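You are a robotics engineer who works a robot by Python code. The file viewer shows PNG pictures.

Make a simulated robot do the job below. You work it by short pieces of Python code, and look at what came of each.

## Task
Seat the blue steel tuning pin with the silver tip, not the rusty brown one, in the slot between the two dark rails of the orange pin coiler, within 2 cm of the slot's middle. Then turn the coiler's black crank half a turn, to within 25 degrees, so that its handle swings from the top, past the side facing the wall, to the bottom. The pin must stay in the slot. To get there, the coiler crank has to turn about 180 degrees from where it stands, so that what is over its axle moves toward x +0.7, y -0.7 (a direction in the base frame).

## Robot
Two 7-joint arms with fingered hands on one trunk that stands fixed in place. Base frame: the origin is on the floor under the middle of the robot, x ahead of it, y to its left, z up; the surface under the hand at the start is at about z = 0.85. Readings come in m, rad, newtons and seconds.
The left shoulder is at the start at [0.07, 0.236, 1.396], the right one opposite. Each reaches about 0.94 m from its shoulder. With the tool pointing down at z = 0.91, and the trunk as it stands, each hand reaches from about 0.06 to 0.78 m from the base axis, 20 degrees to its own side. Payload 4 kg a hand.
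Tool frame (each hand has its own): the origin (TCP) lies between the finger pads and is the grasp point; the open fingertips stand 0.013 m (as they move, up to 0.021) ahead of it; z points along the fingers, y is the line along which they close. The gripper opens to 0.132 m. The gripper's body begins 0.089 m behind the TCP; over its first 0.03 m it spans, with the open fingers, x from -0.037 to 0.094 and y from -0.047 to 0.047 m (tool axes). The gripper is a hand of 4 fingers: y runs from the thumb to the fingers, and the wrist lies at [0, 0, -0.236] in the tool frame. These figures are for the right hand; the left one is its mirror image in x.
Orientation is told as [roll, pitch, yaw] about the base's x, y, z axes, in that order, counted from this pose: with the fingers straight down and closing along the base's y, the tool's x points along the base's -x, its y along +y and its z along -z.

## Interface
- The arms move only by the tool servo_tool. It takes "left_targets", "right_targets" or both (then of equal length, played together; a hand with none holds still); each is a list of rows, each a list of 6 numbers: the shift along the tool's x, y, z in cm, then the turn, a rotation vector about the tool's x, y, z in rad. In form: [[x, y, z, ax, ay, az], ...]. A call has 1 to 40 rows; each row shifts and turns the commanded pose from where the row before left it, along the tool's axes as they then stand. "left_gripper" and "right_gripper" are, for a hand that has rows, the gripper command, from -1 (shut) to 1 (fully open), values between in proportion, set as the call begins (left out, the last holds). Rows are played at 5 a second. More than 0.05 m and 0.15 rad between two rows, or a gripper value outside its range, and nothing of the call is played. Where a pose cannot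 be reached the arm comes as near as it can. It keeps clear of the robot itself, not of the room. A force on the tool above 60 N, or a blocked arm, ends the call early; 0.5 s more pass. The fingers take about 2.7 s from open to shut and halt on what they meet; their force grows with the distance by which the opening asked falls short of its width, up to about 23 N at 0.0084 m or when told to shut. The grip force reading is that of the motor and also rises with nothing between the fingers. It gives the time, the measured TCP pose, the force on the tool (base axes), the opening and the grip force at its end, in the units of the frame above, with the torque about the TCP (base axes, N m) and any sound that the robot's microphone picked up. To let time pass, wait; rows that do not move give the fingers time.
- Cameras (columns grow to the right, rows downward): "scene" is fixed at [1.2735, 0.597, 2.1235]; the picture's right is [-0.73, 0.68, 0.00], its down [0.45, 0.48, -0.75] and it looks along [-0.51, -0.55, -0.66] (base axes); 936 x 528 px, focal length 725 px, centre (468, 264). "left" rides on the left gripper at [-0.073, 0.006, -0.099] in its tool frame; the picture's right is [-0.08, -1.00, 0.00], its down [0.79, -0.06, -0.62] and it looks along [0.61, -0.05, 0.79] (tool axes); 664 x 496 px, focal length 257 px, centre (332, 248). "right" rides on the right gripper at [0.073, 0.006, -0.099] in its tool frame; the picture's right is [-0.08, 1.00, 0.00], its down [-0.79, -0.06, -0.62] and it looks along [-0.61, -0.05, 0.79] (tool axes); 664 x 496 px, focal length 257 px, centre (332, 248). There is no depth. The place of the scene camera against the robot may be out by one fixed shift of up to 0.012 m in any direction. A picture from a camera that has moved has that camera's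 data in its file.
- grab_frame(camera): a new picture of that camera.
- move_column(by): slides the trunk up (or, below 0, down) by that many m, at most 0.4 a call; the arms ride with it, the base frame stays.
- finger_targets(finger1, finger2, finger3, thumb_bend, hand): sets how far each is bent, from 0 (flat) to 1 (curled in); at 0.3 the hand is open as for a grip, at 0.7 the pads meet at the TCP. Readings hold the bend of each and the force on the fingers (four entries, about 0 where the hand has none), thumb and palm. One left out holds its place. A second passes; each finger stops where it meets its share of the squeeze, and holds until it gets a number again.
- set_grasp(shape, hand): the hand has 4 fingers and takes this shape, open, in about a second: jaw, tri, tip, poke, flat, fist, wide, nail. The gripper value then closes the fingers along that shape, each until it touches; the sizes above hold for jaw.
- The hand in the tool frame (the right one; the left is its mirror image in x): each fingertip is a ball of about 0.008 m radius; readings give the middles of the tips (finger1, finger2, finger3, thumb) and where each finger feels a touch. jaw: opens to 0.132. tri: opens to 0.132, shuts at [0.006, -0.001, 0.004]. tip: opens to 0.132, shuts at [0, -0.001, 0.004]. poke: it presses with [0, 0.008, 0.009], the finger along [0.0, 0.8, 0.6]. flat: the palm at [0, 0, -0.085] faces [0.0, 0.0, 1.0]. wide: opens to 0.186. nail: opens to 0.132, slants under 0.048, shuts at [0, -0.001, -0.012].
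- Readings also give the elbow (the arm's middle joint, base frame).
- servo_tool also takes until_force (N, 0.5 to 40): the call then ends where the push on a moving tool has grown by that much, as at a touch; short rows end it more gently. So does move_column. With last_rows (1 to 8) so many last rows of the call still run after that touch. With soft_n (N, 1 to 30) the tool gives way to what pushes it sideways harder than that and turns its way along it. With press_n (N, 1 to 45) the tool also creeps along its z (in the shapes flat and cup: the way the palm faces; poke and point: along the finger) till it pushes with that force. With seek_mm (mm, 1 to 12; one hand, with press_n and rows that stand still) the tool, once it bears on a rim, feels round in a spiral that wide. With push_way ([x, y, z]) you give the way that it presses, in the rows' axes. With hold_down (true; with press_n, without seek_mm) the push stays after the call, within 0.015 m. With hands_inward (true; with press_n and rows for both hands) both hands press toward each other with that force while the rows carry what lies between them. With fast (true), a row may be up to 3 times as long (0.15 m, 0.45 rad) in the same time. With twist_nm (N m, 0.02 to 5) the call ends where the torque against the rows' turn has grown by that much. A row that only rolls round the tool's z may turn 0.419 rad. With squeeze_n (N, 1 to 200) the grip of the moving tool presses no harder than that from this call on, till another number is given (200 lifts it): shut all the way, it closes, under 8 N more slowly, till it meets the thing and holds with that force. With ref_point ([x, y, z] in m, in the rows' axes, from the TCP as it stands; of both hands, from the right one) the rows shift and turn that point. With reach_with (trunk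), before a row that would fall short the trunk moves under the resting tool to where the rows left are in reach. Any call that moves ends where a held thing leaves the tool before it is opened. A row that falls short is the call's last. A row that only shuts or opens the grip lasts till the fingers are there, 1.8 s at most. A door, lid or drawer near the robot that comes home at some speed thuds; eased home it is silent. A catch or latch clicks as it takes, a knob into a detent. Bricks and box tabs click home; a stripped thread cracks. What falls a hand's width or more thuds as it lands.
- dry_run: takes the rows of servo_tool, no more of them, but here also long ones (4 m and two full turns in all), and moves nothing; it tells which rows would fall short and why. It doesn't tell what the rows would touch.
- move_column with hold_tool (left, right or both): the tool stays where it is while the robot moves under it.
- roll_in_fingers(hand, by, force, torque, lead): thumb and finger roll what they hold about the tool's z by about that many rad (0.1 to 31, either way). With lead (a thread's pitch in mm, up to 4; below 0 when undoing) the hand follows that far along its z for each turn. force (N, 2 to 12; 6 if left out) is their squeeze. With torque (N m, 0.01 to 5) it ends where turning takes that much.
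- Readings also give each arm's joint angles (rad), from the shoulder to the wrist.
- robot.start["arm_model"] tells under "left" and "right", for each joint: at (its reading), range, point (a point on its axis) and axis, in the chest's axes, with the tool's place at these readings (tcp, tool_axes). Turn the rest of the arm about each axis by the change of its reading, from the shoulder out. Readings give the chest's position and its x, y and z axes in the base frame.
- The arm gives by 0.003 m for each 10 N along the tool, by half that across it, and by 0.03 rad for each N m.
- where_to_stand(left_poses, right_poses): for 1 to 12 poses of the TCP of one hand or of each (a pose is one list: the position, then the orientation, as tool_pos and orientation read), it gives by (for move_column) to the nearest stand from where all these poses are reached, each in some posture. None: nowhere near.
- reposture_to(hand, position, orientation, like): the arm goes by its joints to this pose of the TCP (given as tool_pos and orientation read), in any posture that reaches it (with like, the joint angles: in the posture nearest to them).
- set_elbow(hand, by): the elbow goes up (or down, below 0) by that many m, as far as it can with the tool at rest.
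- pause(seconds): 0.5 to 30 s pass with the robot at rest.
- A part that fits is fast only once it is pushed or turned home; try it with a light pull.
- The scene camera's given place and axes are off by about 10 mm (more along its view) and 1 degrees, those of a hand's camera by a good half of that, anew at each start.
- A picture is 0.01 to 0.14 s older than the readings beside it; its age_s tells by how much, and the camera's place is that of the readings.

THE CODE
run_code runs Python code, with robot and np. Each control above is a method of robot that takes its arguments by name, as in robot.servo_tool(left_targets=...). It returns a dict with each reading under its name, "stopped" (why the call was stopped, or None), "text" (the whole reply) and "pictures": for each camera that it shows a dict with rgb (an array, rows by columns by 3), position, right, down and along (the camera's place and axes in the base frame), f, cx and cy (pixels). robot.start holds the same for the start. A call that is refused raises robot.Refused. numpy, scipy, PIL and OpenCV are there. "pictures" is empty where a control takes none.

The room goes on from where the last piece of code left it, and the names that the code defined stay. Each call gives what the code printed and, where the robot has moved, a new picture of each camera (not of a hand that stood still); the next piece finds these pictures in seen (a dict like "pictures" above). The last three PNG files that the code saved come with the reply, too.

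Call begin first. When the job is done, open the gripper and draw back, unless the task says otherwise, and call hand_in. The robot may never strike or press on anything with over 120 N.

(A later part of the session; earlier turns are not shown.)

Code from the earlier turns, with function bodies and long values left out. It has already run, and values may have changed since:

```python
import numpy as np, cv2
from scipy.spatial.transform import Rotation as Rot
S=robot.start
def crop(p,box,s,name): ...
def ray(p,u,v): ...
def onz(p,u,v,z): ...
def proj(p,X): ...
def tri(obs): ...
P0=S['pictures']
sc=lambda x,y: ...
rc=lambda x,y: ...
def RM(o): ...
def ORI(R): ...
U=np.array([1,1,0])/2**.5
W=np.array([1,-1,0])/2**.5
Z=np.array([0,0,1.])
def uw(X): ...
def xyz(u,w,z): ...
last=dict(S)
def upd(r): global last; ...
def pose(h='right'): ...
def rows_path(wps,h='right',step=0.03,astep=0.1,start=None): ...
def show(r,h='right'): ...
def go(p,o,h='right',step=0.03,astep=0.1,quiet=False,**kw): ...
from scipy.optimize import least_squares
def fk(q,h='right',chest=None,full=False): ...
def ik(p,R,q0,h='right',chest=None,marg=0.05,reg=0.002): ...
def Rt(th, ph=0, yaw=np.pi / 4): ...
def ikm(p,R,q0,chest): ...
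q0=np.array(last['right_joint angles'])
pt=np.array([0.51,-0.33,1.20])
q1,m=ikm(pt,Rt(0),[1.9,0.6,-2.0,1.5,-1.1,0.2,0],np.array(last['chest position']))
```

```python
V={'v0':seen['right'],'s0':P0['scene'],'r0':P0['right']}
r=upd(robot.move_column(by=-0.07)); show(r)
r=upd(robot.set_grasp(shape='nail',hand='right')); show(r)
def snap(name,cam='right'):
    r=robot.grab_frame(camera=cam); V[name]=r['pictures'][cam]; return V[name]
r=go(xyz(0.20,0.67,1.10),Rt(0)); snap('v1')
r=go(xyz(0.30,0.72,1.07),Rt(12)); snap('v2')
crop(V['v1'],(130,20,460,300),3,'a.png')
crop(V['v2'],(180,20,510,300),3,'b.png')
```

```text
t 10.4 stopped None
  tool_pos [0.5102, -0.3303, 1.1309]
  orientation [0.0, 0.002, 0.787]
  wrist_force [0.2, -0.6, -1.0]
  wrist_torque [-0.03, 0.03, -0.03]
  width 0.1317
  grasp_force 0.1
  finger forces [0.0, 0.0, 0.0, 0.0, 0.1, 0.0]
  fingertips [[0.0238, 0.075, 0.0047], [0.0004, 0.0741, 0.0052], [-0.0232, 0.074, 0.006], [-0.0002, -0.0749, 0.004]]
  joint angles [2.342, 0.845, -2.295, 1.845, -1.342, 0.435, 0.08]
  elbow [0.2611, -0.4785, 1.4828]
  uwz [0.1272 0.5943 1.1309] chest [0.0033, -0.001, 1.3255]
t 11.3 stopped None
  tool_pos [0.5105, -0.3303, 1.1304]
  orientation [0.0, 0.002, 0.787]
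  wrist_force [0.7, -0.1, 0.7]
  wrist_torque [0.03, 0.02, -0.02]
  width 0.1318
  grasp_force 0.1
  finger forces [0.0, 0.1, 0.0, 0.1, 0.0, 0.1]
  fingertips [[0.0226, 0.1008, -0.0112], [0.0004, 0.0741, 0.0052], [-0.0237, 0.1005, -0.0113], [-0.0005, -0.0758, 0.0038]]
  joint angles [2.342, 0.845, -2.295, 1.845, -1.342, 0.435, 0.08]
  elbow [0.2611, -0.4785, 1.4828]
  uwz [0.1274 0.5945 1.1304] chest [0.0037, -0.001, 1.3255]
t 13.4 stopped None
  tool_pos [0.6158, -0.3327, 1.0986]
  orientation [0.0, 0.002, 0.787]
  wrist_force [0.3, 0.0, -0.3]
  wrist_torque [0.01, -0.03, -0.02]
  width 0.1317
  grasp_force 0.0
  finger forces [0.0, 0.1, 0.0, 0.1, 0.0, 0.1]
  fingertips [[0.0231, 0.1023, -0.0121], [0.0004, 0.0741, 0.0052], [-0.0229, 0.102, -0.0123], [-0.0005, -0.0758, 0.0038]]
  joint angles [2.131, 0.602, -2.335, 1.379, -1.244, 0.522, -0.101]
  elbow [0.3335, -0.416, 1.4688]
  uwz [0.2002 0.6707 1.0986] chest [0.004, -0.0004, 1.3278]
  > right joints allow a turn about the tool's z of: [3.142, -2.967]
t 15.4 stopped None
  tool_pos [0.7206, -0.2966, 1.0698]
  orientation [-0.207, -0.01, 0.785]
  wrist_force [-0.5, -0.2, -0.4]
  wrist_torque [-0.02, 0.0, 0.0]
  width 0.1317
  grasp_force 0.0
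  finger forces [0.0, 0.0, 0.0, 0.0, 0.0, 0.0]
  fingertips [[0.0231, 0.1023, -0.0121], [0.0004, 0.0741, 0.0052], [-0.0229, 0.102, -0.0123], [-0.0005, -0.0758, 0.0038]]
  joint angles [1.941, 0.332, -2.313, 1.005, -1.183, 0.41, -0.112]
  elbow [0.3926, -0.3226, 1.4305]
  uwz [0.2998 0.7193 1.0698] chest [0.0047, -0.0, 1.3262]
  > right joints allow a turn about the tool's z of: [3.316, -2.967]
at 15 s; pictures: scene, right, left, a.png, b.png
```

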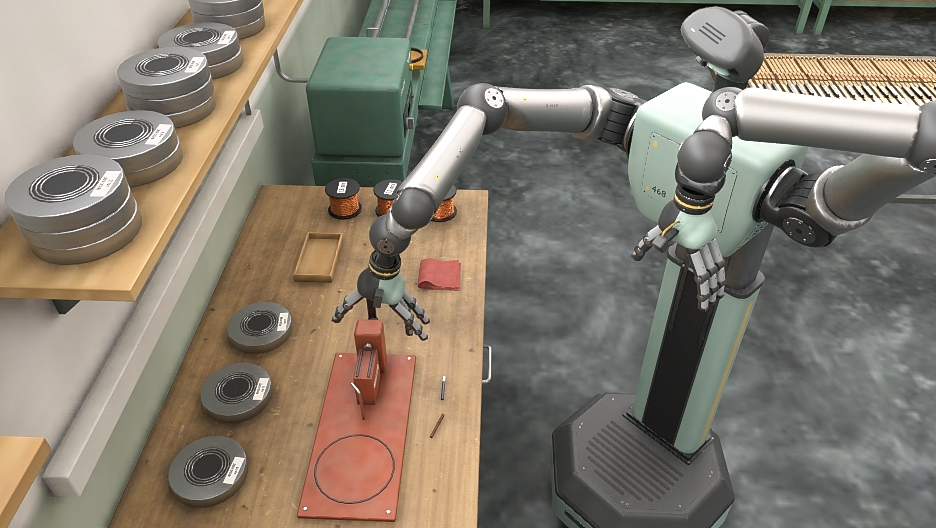

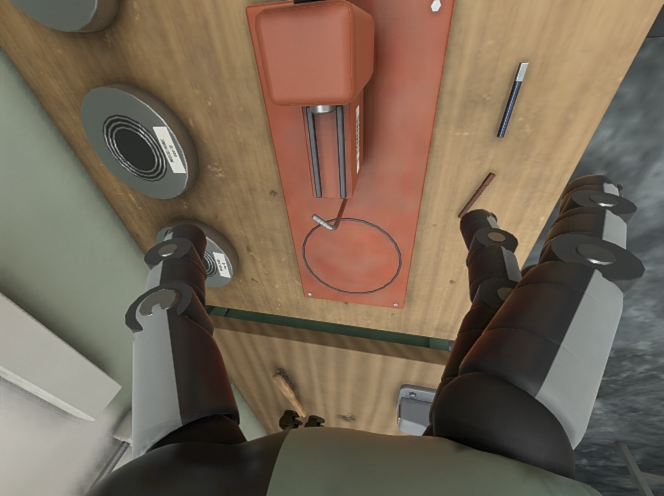

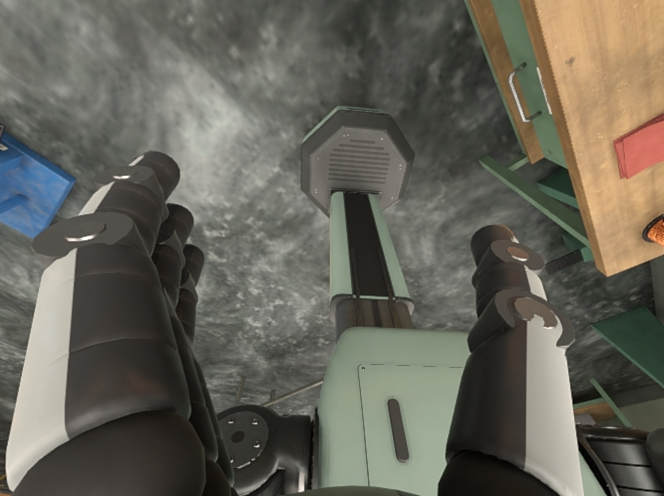

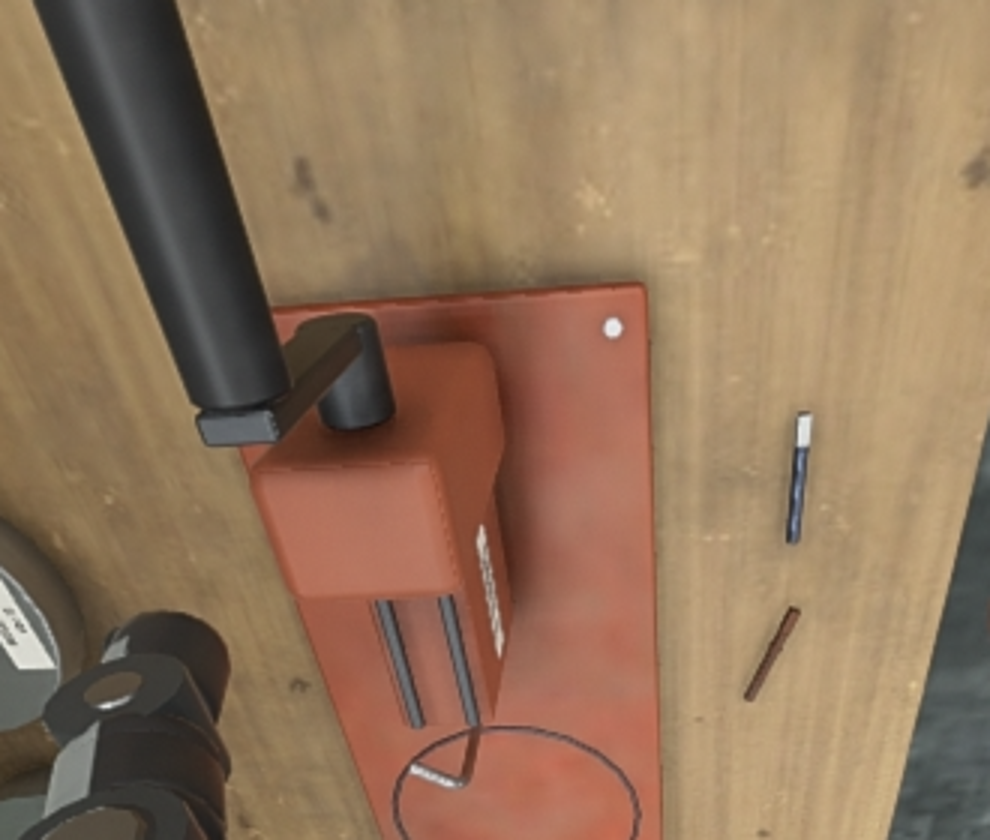

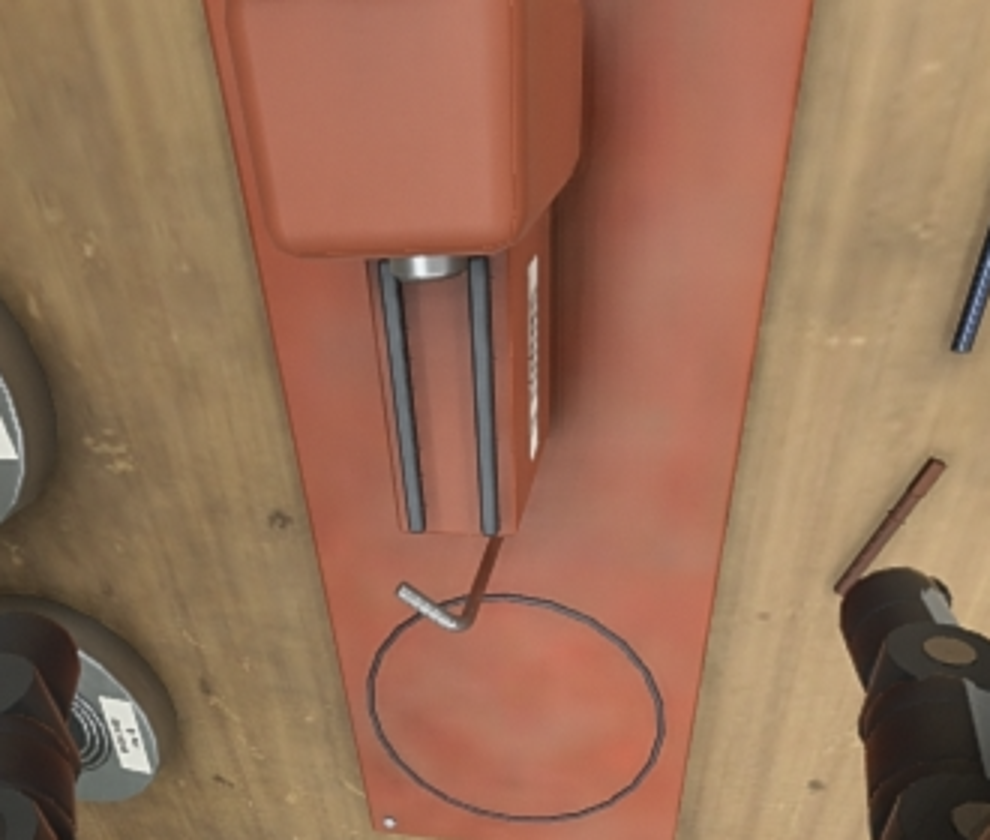

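```python
r=go(xyz(0.37,0.71,1.03),Rt(15),quiet=True); snap('v3')
r=go(xyz(0.32,0.60,1.05),Rt(0),quiet=True); snap('v4')
r=go(xyz(0.285,0.58,0.96),Rt(0)); snap('v5')
for n,f in (('v3','a'),('v4','b'),('v5','c')):
    crop(V[n],(100,0,560,330),3,f+'.png')
```

```text
t 20.7 stopped None
  tool_pos [0.6102, -0.2102, 0.9605]
  orientation [0.006, 0.009, 0.784]
  wrist_force [-0.6, -0.3, 0.0]
  wrist_torque [0.01, -0.01, 0.0]
  width 0.1317
  grasp_force 0.1
  finger forces [0.0, 0.0, 0.1, 0.0, 0.0, 0.0]
  fingertips [[0.0231, 0.1023, -0.0121], [0.0004, 0.0741, 0.0052], [-0.0229, 0.102, -0.0123], [-0.0005, -0.0758, 0.0038]]
  joint angles [1.765, 0.466, -2.091, 1.377, -1.183, 0.255, 0.131]
  elbow [0.3884, -0.3686, 1.3721]
  uwz [0.2828 0.5801 0.9605] chest [0.0047, -0.0006, 1.324]
  > right joints allow a turn about the tool's z of: [2.967, -3.316]
at 21 s; pictures: scene, right, a.png, b.png, c.png
```

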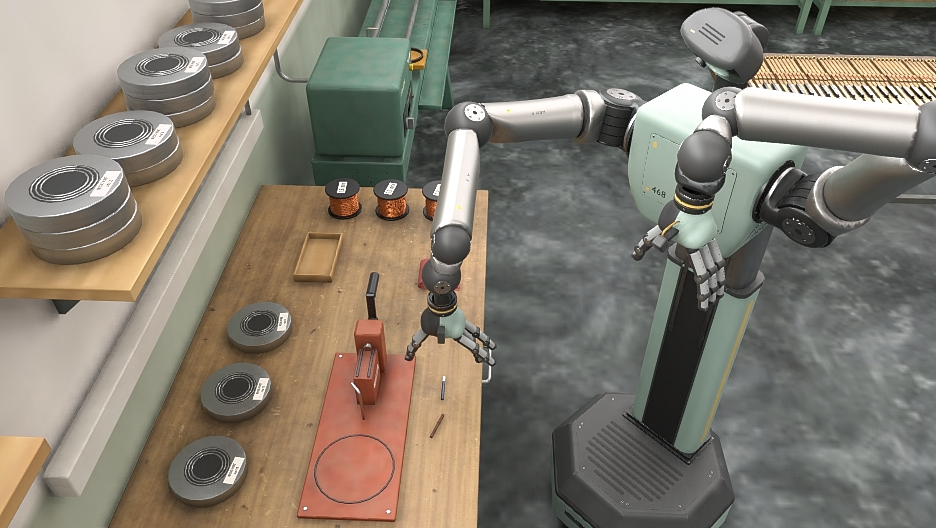

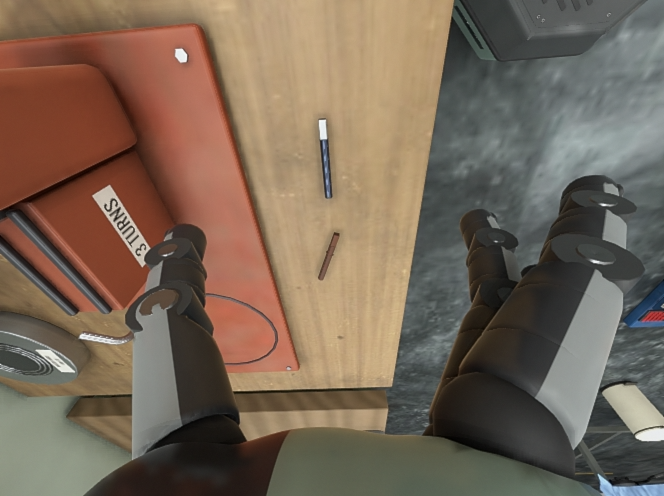

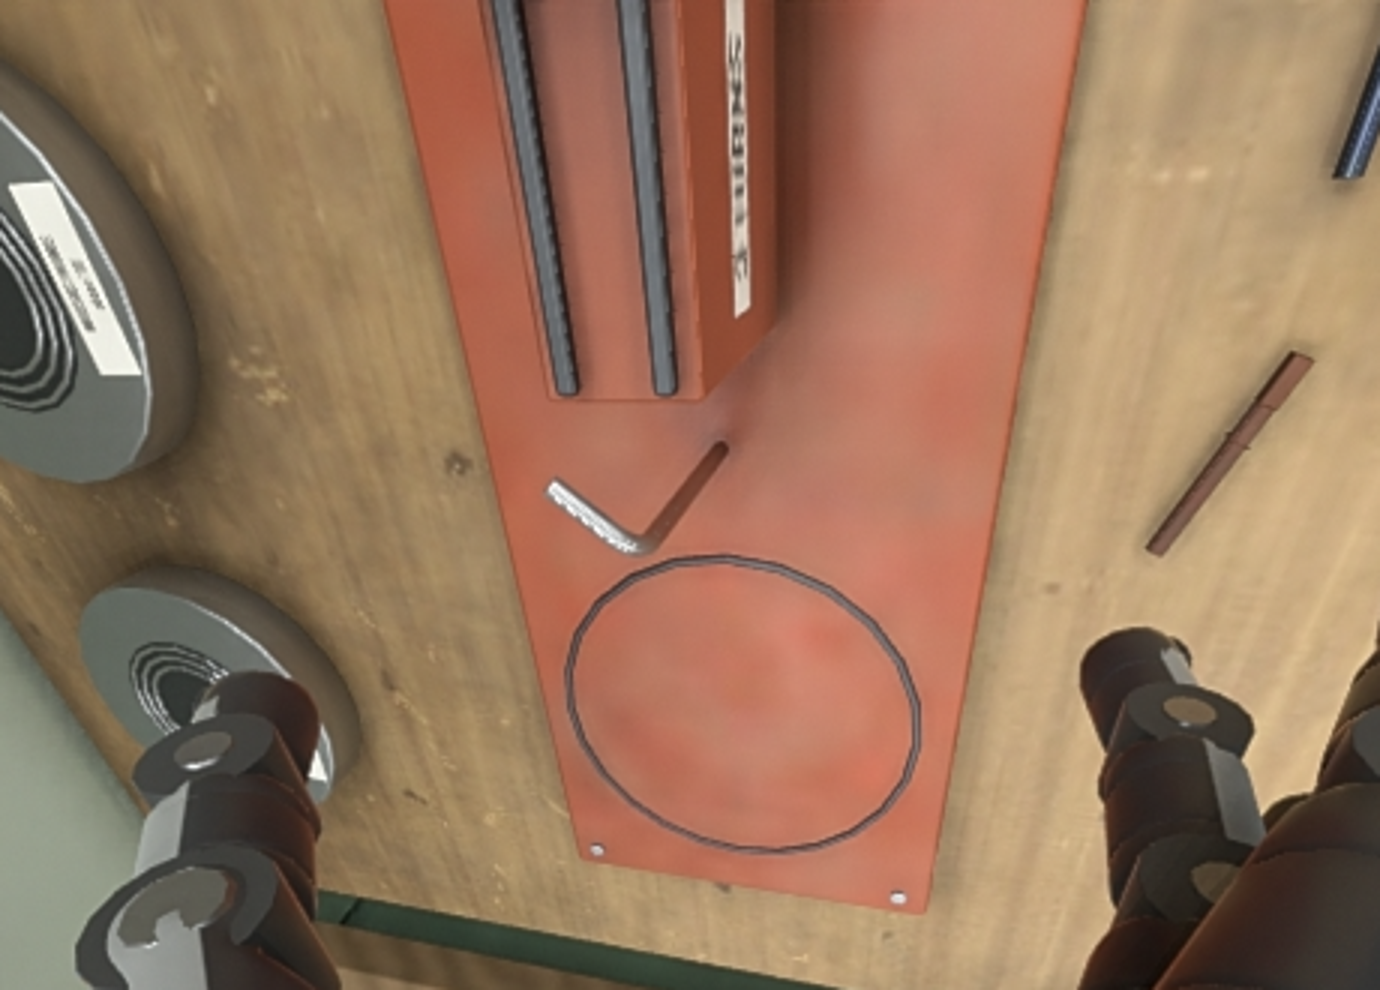

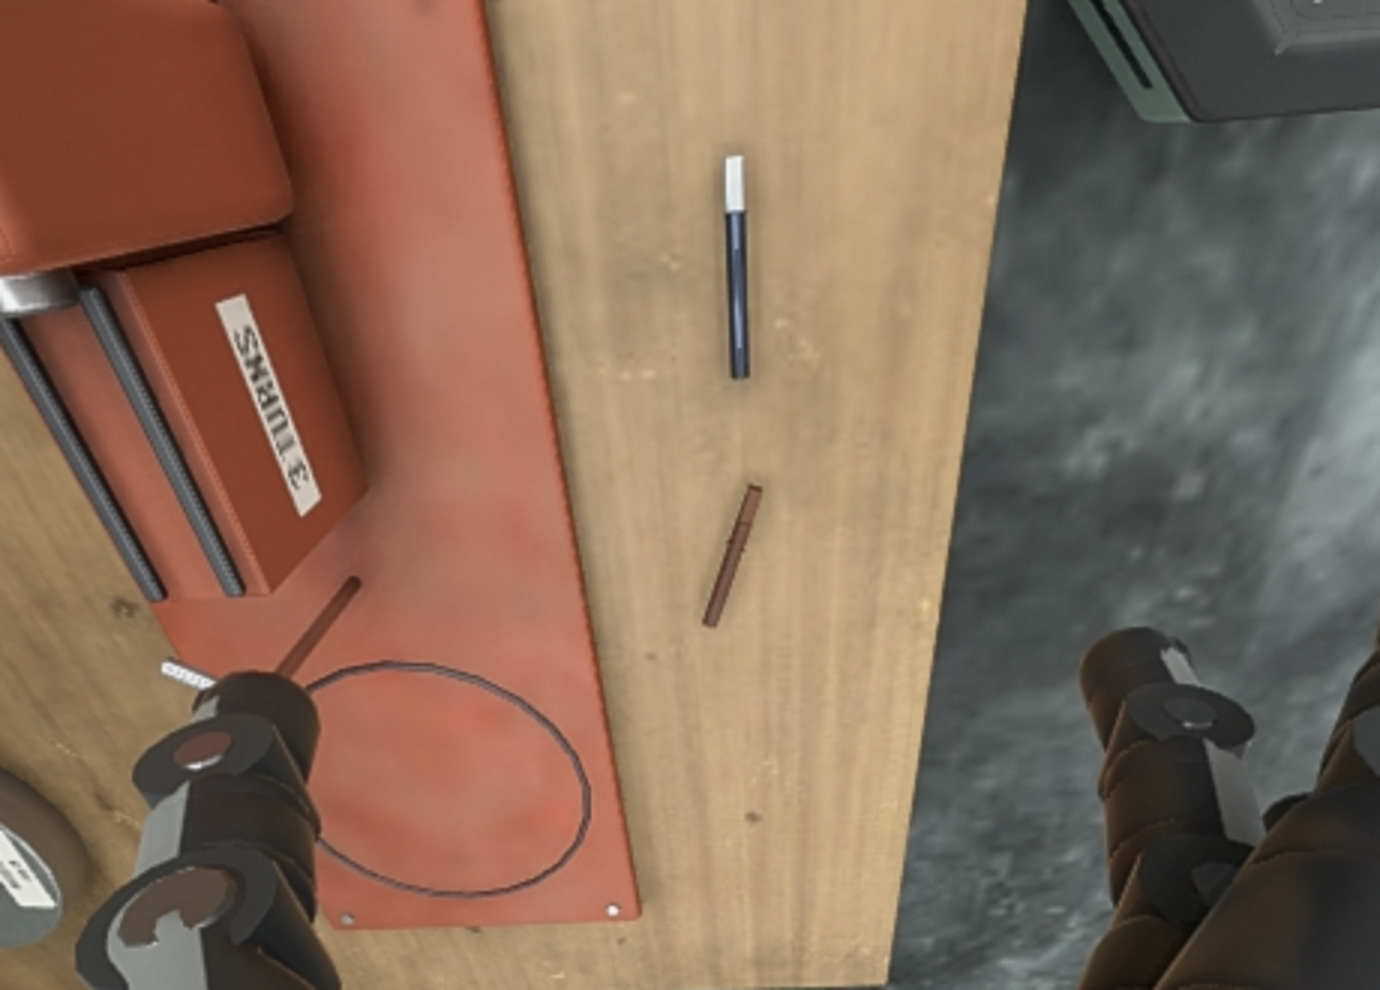

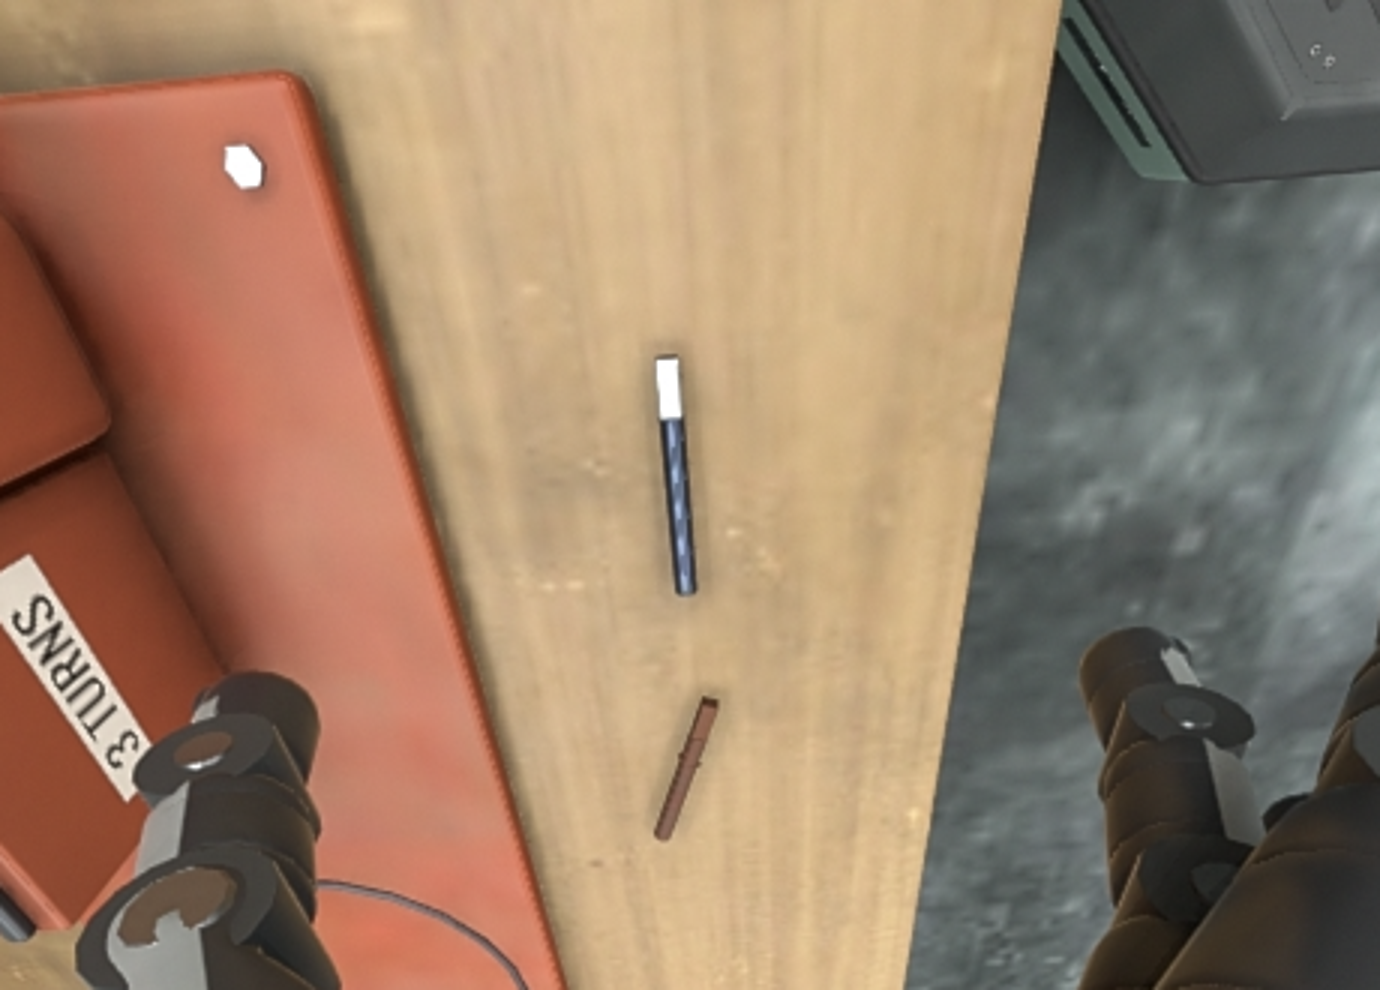

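```python
OB=[]
def add(v,org,s,d):
    for k,(x,y) in d.items(): OB.append((v,k,org[0]+x/s,org[1]+y/s))
add('v1',(130,20),3,dict(tip=(805,413),end=(792,543),bnd=(803,447),screw=(613,327),ra=(795,608),rb=(749,699),rW=(418,726),rR=(473,724),hook=(412,768),ctop=(240,428),knot=(299,685)))
add('v2',(180,20),3,dict(rW=(417,530),rR=(490,533),hook=(401,589),end=(961,351),ra=(937,461),rb=(841,591),fsW=(389,822),knot=(278,519)))
add('v2',(0,0),1,dict(screw=(436,5),tip=(525,63)))
add('v3',(100,0),3,dict(rW=(568,393),rR=(666,393),hook=(551,486),hb=(722,447),end=(1348,178),ra=(1301,355),rb=(1154,552),fsW=(597,850),fsR=(898,898),knot=(457,463)))
add('v4',(100,0),3,dict(tip=(735,156),bnd=(736,211),end=(740,378),ra=(755,486),rb=(709,626),rW=(156,598),rR=(235,594),hook=(164,667),hb=(355,581),fsW=(347,918),fsR=(613,910),knot=(123,607)))
add('v5',(100,0),3,dict(tip=(667,357),bnd=(671,418),end=(686,594),ra=(710,700),rb=(662,838),screw=(243,166)))
add('v5',(0,0),1,dict(rW=(75,313),rR=(108,311),hook=(80,336),fsR=(289,368)))
add('v0',(0,0),1,dict(tip=(342.5,181),end=(343.5,211.5),screw=(293,162),ra=(347,228),rb=(338,250),ctop=(201,197)))
add('r0',(335,160),6,dict(tip=(670,120),end=(765,228),screw=(418,217),ctop=(278,605),rW=(497,685),rR=(550,652),hook=(518,727),fsW=(650,868)))
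def corr(p,c):
    M=np.array([p['right'],p['down'],p['along']]).T
    M2=M@Rot.from_rotvec(c[:3]).as_matrix()
    q=dict(p); q['right'],q['down'],q['along']=M2.T; q['position']=np.array(p['position'])+M@c[3:6]; return q
def ba():
    names=sorted({o[1] for o in OB})
    X0=[tri([(V[v],x,y) for v,k,x,y in OB if k==n])[0] for n in names]
    def f(z):
        c=z[:6];X=z[6:].reshape(-1,3);C={v:corr(V[v],c) for v in {o[0] for o in OB}}
        res=[proj(C[v],X[names.index(k)])-[x,y] for v,k,x,y in OB]
        return np.r_[np.ravel(res),c[:3]/0.01*0.6,c[3:]/0.004*0.6]
    s=least_squares(f,np.r_[np.zeros(6),np.ravel(X0)],loss='soft_l1')
    print('c',np.round(s.x[:6],4),'rms',np.sqrt(np.mean(s.fun**2)),'rms0',np.sqrt(np.mean(f(np.r_[np.zeros(6),np.ravel(X0)])**2)))
    PT=dict(zip(names,s.x[6:].reshape(-1,3)))
    for n,x0 in zip(names,X0): print(n,np.round(uw(PT[n]),4),np.round(uw(x0),4))
    return s.x[:6],PT
CC,PT=ba()
```

```text
c [ 0.0034 -0.0002 -0.0084  0.0035  0.0025 -0.0015] rms 0.3887973445013412 rms0 0.6804755238307607
bnd [0.2651 0.5824 0.8534] [0.2647 0.5848 0.8529]
ctop [0.1835 0.75   1.029 ] [0.182  0.7529 1.0265]
end [0.3149 0.5829 0.8528] [0.3154 0.5858 0.8506]
fsR [0.5992 0.6681 0.8571] [0.6003 0.6729 0.8547]
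fsW [0.6016 0.8313 0.8539] [0.6016 0.8362 0.8523]
hb [0.38   0.7458 0.8605] [0.381  0.7505 0.8537]
hook [0.3616 0.7663 0.9534] [0.3615 0.7711 0.9497]
knot [0.393  0.8638 0.8444] [0.3926 0.868  0.8404]
rR [0.3412 0.7355 0.9492] [0.3407 0.7396 0.9463]
rW [0.3412 0.7597 0.949 ] [0.3407 0.7642 0.9456]
ra [0.356  0.578  0.8497] [0.3571 0.5806 0.8465]
rb [0.4158 0.6001 0.8514] [0.4173 0.6032 0.8476]
screw [0.2063 0.6668 0.861 ] [0.206  0.6688 0.8586]
tip [0.2514 0.582  0.8497] [0.2514 0.5844 0.8489]
at 21 s; pictures: none, as the robot has not moved
```

```python
C=lambda v:corr(V[v],CC)
print('railR start',uw(onz(C('v4'),100+88/3,290/3,0.949)),uw(onz(C('v2'),180+479/3,20+260/3,0.949)))
print('chuck face',uw(onz(C('v2'),180+428/3,20+279/3,0.96)),uw(onz(C('v4'),100+20/3,312/3,0.96)))
def hold(n=3,h='right',quiet=False,**kw):
    r=upd(robot.servo_tool(**{h+'_targets':[[0]*6]*n},**kw))
    if not quiet: show(r,h)
    return r
r=hold(12,right_gripper=-0.68)
r=go(xyz(0.284,0.583,0.895),Rt(0),step=0.02); snap('v6')
crop(V['v6'],(200,80,480,330),4,'a.png')
```

```text
railR start [0.26365481 0.73563958 0.949     ] [0.26391829 0.73565861 0.949     ]
chuck face [0.26580724 0.74673226 0.96      ] [0.26576324 0.74553046 0.96      ]
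t 25.6 stopped None
  tool_pos [0.6102, -0.2102, 0.9608]
  orientation [0.006, 0.009, 0.784]
  wrist_force [-0.4, 0.3, 0.2]
  wrist_torque [-0.03, 0.0, 0.02]
  width 0.0201
  grasp_force 0.1
  finger forces [0.0, 0.0, 0.0, 0.1, 0.0, 0.1]
  fingertips [[0.0233, 0.1009, -0.0114], [0.0001, 0.018, -0.0101], [-0.0229, 0.1006, -0.0115], [-0.0002, -0.0193, -0.0127]]
  joint angles [1.766, 0.466, -2.091, 1.377, -1.183, 0.255, 0.131]
  elbow [0.3884, -0.3686, 1.3721]
  uwz [0.2828 0.5801 0.9608] chest [0.0047, -0.0006, 1.324]
  > right joints allow a turn about the tool's z of: [2.967, -3.316]
t 27.2 stopped None
  tool_pos [0.6111, -0.2088, 0.8945]
  orientation [0.002, -0.007, 0.79]
  wrist_force [-0.4, 1.0, -0.2]
  wrist_torque [0.0, -0.06, -0.02]
  width 0.0201
  grasp_force 0.0
  finger forces [0.0, 0.0, 0.2, 0.0, 0.1, 0.0]
  fingertips [[0.0233, 0.1009, -0.0114], [0.0001, 0.018, -0.0101], [-0.0229, 0.1006, -0.0115], [-0.0002, -0.0193, -0.0127]]
  joint angles [1.646, 0.435, -2.133, 1.302, -1.066, 0.197, 0.108]
  elbow [0.3987, -0.359, 1.3357]
  uwz [0.2845 0.5798 0.8945] chest [0.0057, -0.0008, 1.326]
  > right joints allow a turn about the tool's z of: [3.142, -3.316]
at 27 s; pictures: scene, right, a.png
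```

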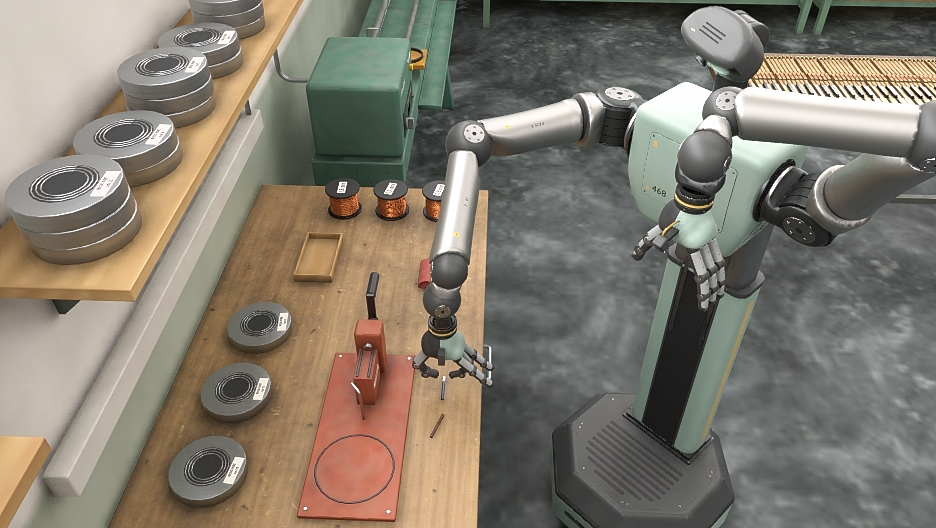

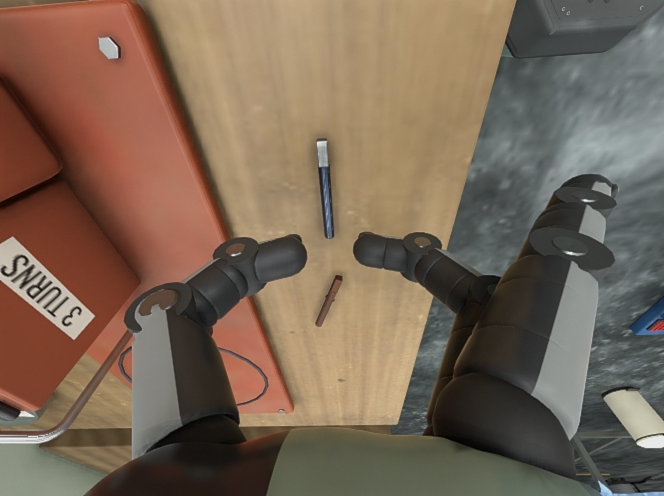

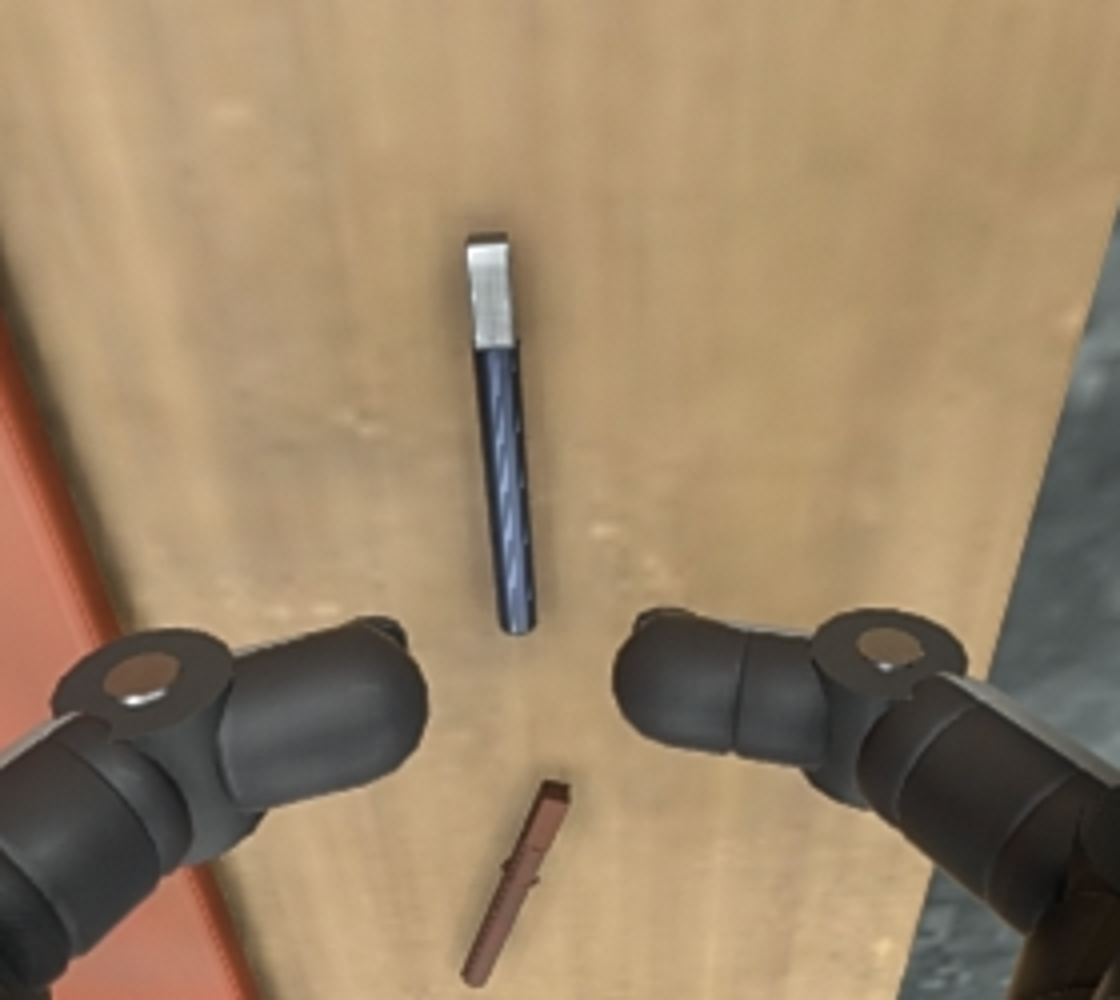

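```python
p,R=pose()
ft=np.array(last['right_fingertips'])
for nm,cam in (('raw',V['v6']),('cor',C('v6'))):
    print(nm,[(proj(cam,p+R@ft[i])-[200,80])*4 for i in (3,1)])
add('v6',(200,80),4,dict(tip=(487,238),bnd=(496,347),end=(517,630),ra=(556,787),rb=(475,982)))
add('v6',(0,0),1,dict(screw=(109,47.5),fsR=(282,411)))
TIPOB=[('v6',p+R@ft[3],200+372/4,80+697/4),('v6',p+R@ft[1],200+667/4,80+680/4)]
def ba():
    names=sorted({o[1] for o in OB})
    X0=[tri([(V[v],x,y) for v,k,x,y in OB if k==n])[0] for n in names]
    def f(z):
        c=z[:6];X=z[6:].reshape(-1,3);C={v:corr(V[v],c) for v in {o[0] for o in OB}}
        res=[proj(C[v],X[names.index(k)])-[x,y] for v,k,x,y in OB]+[0.5*(proj(C[v],Xt)-[x,y]) for v,Xt,x,y in TIPOB]
        return np.r_[np.ravel(res),c[:3]/0.01*0.6,c[3:]/0.004*0.6]
    s=least_squares(f,np.r_[np.zeros(6),np.ravel(X0)],loss='soft_l1')
    print('c',np.round(s.x[:6],4),'rms',np.sqrt(np.mean(s.fun**2)),'tips',s.fun[-10:-6])
    PT=dict(zip(names,s.x[6:].reshape(-1,3)))
    for n,x0 in zip(names,X0): print(n,np.round(uw(PT[n]),4),np.round(uw(x0),4))
    return s.x[:6],PT
CC,PT=ba()
```

```text
raw [array([379.79094123, 720.4384729 ]), array([716.08964466, 684.17014865])]
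cor [array([350.33874324, 699.13659409]), array([682.53450283, 666.14403813])]
c [ 0.0008 -0.0013 -0.0096  0.0034  0.0016 -0.0032] rms 0.4721485257707487 tips [-2.09329069  0.86537038  1.95695115 -1.02582709]
bnd [0.264  0.5829 0.8548] [0.2645 0.585  0.8531]
ctop [0.1815 0.7493 1.032 ] [0.182  0.7529 1.0265]
end [0.3137 0.5834 0.8542] [0.3154 0.5859 0.8505]
fsR [0.5968 0.6682 0.8598] [0.5994 0.673  0.8553]
fsW [0.5992 0.8307 0.857 ] [0.6016 0.8362 0.8523]
hb [0.3784 0.7456 0.8632] [0.381  0.7505 0.8537]
hook [0.3602 0.7663 0.955 ] [0.3615 0.7711 0.9497]
knot [0.3919 0.864  0.8463] [0.3926 0.868  0.8404]
rR [0.3397 0.7356 0.9507] [0.3407 0.7396 0.9463]
rW [0.3398 0.7598 0.9506] [0.3407 0.7642 0.9456]
ra [0.3546 0.5786 0.8512] [0.3569 0.5809 0.8467]
rb [0.4142 0.6006 0.8535] [0.4165 0.6035 0.8487]
screw [0.2055 0.6673 0.8618] [0.2059 0.6688 0.8589]
tip [0.2502 0.5828 0.8516] [0.2511 0.5846 0.8494]
at 27 s; pictures: none, as the robot has not moved
```

```python
r=go(xyz(0.283,0.583,0.866),Rt(0),step=0.01)
r=go(xyz(0.283,0.583,0.856),Rt(0),step=0.005,until_force=3)
snap('v7'); crop(V['v7'],(200,120,480,330),4,'a.png')
```

```text
t 28.2 stopped None
  tool_pos [0.6154, -0.2129, 0.8666]
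  orientation [-0.002, 0.006, 0.783]
  wrist_force [0.2, 0.2, 0.8]
  wrist_torque [-0.04, -0.03, 0.0]
  width 0.0201
  grasp_force 0.0
  finger forces [0.1, 0.0, 0.0, 0.1, 0.0, 0.0]
  fingertips [[0.0233, 0.1009, -0.0114], [0.0001, 0.018, -0.0101], [-0.0229, 0.1006, -0.0115], [-0.0002, -0.0193, -0.0127]]
  joint angles [1.59, 0.408, -2.145, 1.23, -1.038, 0.195, 0.089]
  elbow [0.3977, -0.3496, 1.3183]
  uwz [0.2846 0.5857 0.8666] chest [0.0059, -0.0009, 1.3261]
  > right joints allow a turn about the tool's z of: [3.142, -3.316]
t 29.3 stopped None
  tool_pos [0.6119, -0.2113, 0.8553]
  orientation [0.0, -0.005, 0.785]
  wrist_force [-0.2, -0.6, 0.3]
  wrist_torque [-0.02, 0.05, 0.01]
  width 0.0201
  grasp_force 0.1
  finger forces [0.0, 0.0, 0.0, 0.0, 0.0, 0.1]
  fingertips [[0.0233, 0.1009, -0.0114], [0.0001, 0.018, -0.0101], [-0.0229, 0.1006, -0.0115], [-0.0002, -0.0193, -0.0127]]
  joint angles [1.569, 0.412, -2.143, 1.232, -1.016, 0.178, 0.089]
  elbow [0.3978, -0.3514, 1.3099]
  uwz [0.2833 0.5821 0.8553] chest [0.0058, -0.0008, 1.326]
  > right joints allow a turn about the tool's z of: [3.142, -3.316]
at 29 s; pictures: scene, right, a.png
```

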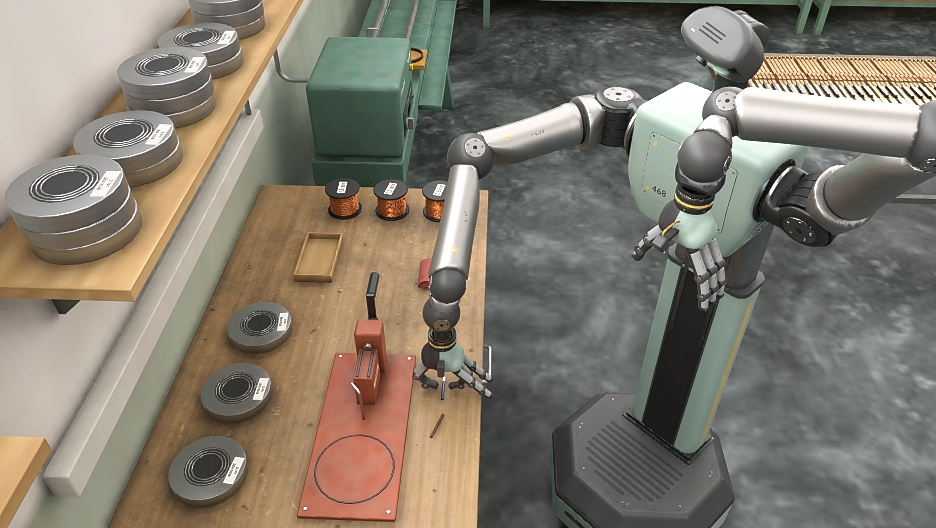

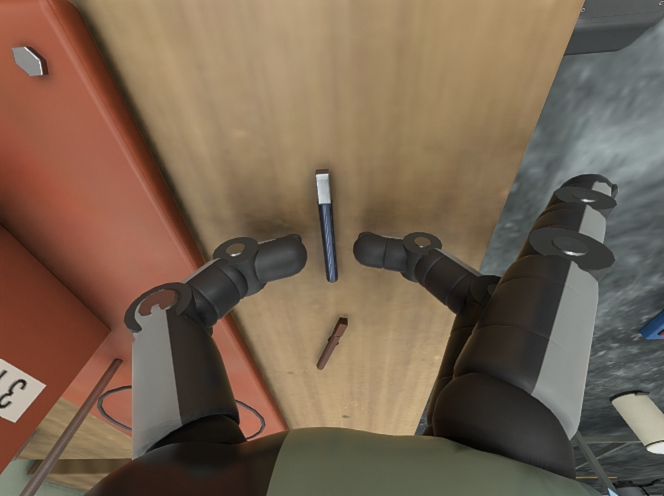

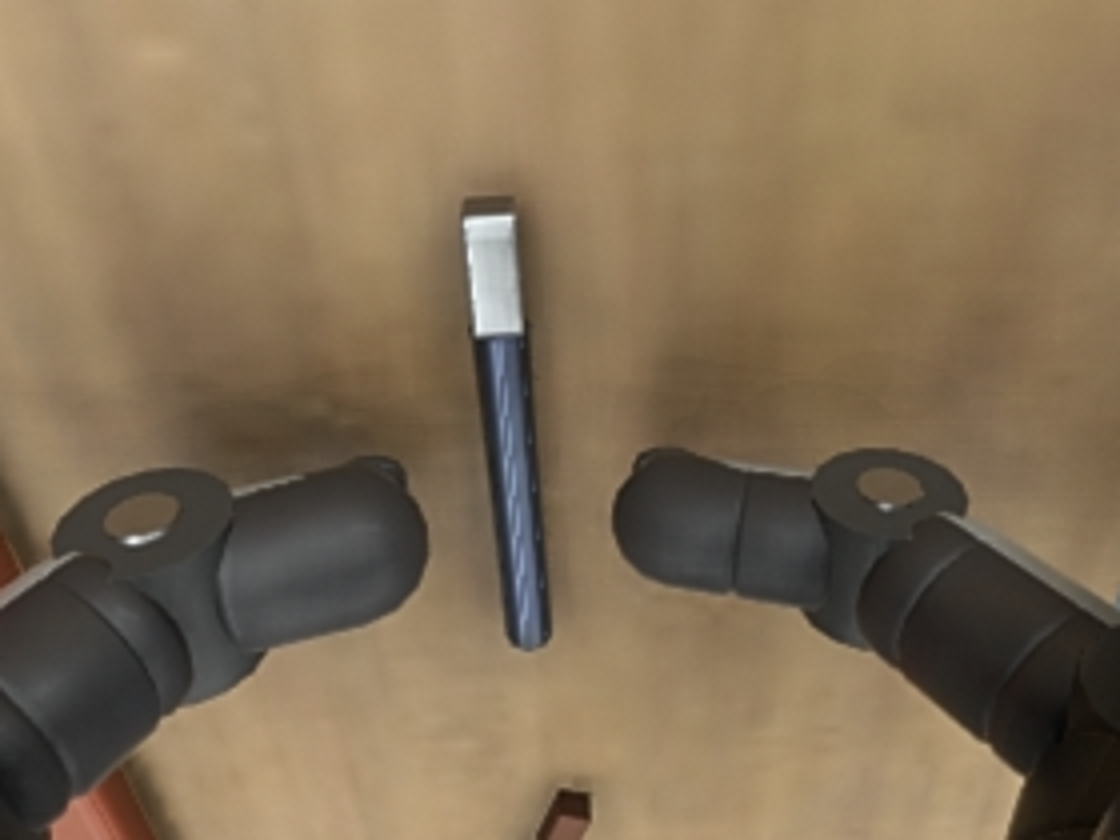

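```python
r=hold(8,press_n=3)
snap('v8'); crop(V['v8'],(200,120,480,330),4,'a.png')
```

```text
t 31.1 stopped None
  tool_pos [0.6111, -0.2117, 0.8469]
  orientation [0.0, -0.005, 0.785]
  wrist_force [0.1, -0.3, 2.3]
  wrist_torque [0.0, -0.01, -0.02]
  width 0.0202
  grasp_force 0.2
  finger forces [0.1, 2.1, 0.0, 0.0, 1.2, 0.1]
  fingertips [[0.0233, 0.1009, -0.0114], [0.0002, 0.0183, -0.011], [-0.0229, 0.1006, -0.0115], [-0.0002, -0.0193, -0.0127]]
  joint angles [1.553, 0.408, -2.145, 1.22, -1.005, 0.173, 0.086]
  elbow [0.3994, -0.3489, 1.3059]
  uwz [0.2824 0.5818 0.8469] chest [0.0056, -0.0007, 1.3261]
  > right joints allow a turn about the tool's z of: [3.316, -3.316]
at 31 s; pictures: scene, right, a.png
```

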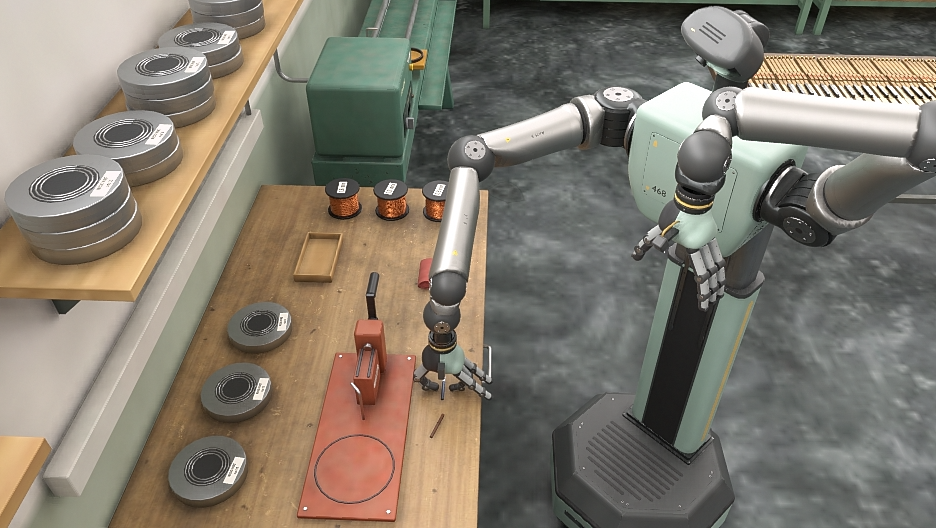

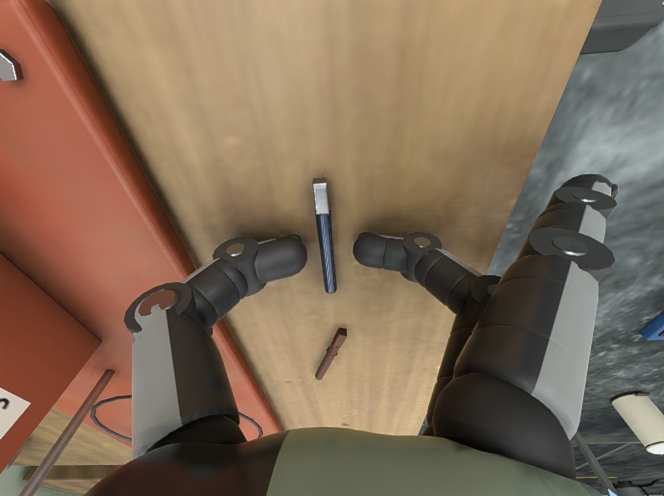

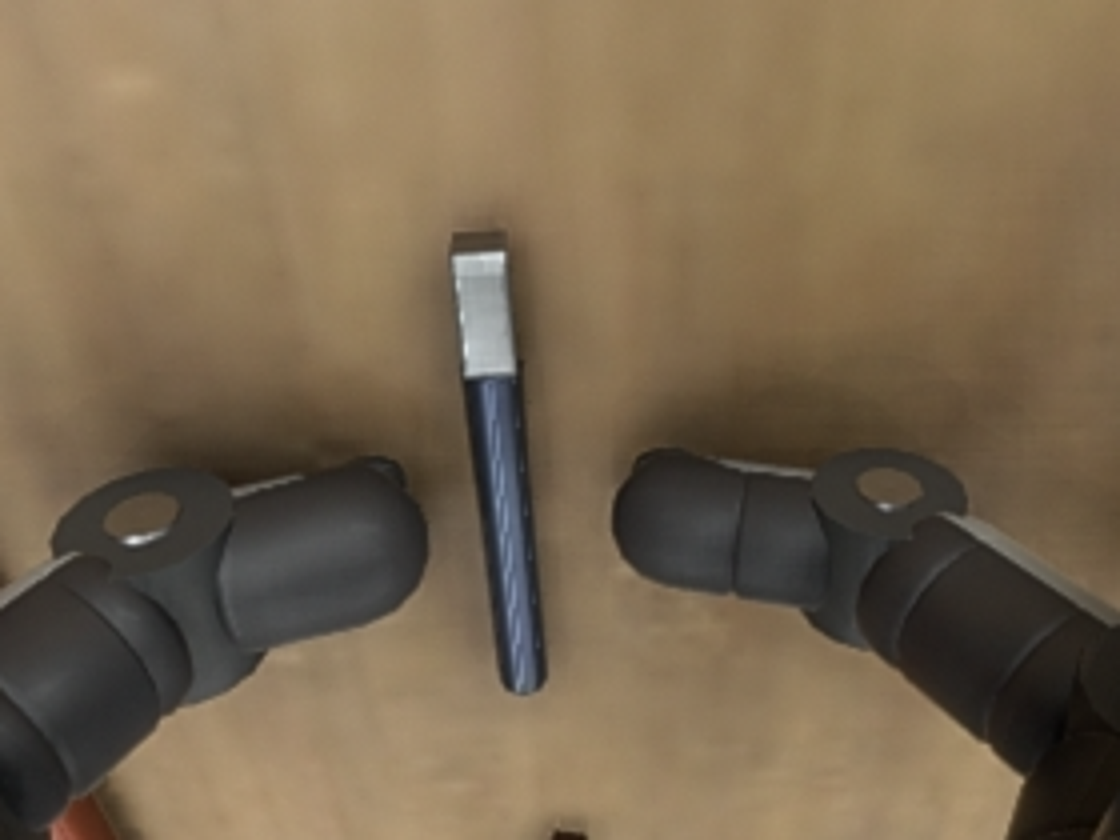

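```python
r=hold(8,press_n=3,squeeze_n=5,right_gripper=-1)
snap('v9'); crop(V['v9'],(200,120,480,330),4,'a.png')
r=upd(robot.servo_tool(right_targets=[[0,0,-0.8,0,0,0]]*4)); show(r)
snap('v10'); crop(V['v10'],(200,120,480,330),4,'b.png')
```

```text
t 32.9 stopped None
  tool_pos [0.6114, -0.211, 0.8457]
  orientation [0.0, -0.005, 0.785]
  wrist_force [-0.3, -0.8, 2.8]
  wrist_torque [-0.01, -0.02, -0.02]
  width 0.0032
  grasp_force 5.3
  finger forces [0.3, 4.6, 0.2, 0.0, 5.2, 0.0]
  fingertips [[0.0234, 0.0937, -0.0037], [0.0001, 0.0075, -0.011], [-0.0225, 0.0928, -0.0045], [-0.0006, -0.0124, -0.0128]]
  joint angles [1.552, 0.407, -2.145, 1.218, -1.004, 0.171, 0.086]
  elbow [0.399, -0.3496, 1.3032]
  uwz [0.2831 0.5815 0.8457] chest [0.0054, -0.0006, 1.3261]
  > right joints allow a turn about the tool's z of: [3.316, -3.316]
t 34.2 stopped None
  tool_pos [0.6116, -0.2129, 0.8774]
  orientation [-0.001, -0.006, 0.781]
  wrist_force [0.0, -0.9, -1.2]
  wrist_torque [0.0, -0.02, 0.0]
  width 0.0026
  grasp_force 4.7
  finger forces [0.0, 3.8, 0.0, 0.1, 3.7, 0.1]
  fingertips [[0.0234, 0.0854, 0.0007], [-0.0004, 0.0073, -0.012], [-0.0227, 0.0856, 0.0013], [0.0, -0.0126, -0.0133]]
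  joint angles [1.606, 0.435, -2.124, 1.274, -1.052, 0.18, 0.096]
  elbow [0.397, -0.3576, 1.3209]
  uwz [0.2819 0.583  0.8774] chest [0.0057, -0.0008, 1.326]
  > right joints allow a turn about the tool's z of: [3.142, -3.316]
at 34 s; pictures: scene, right, a.png, b.png
```

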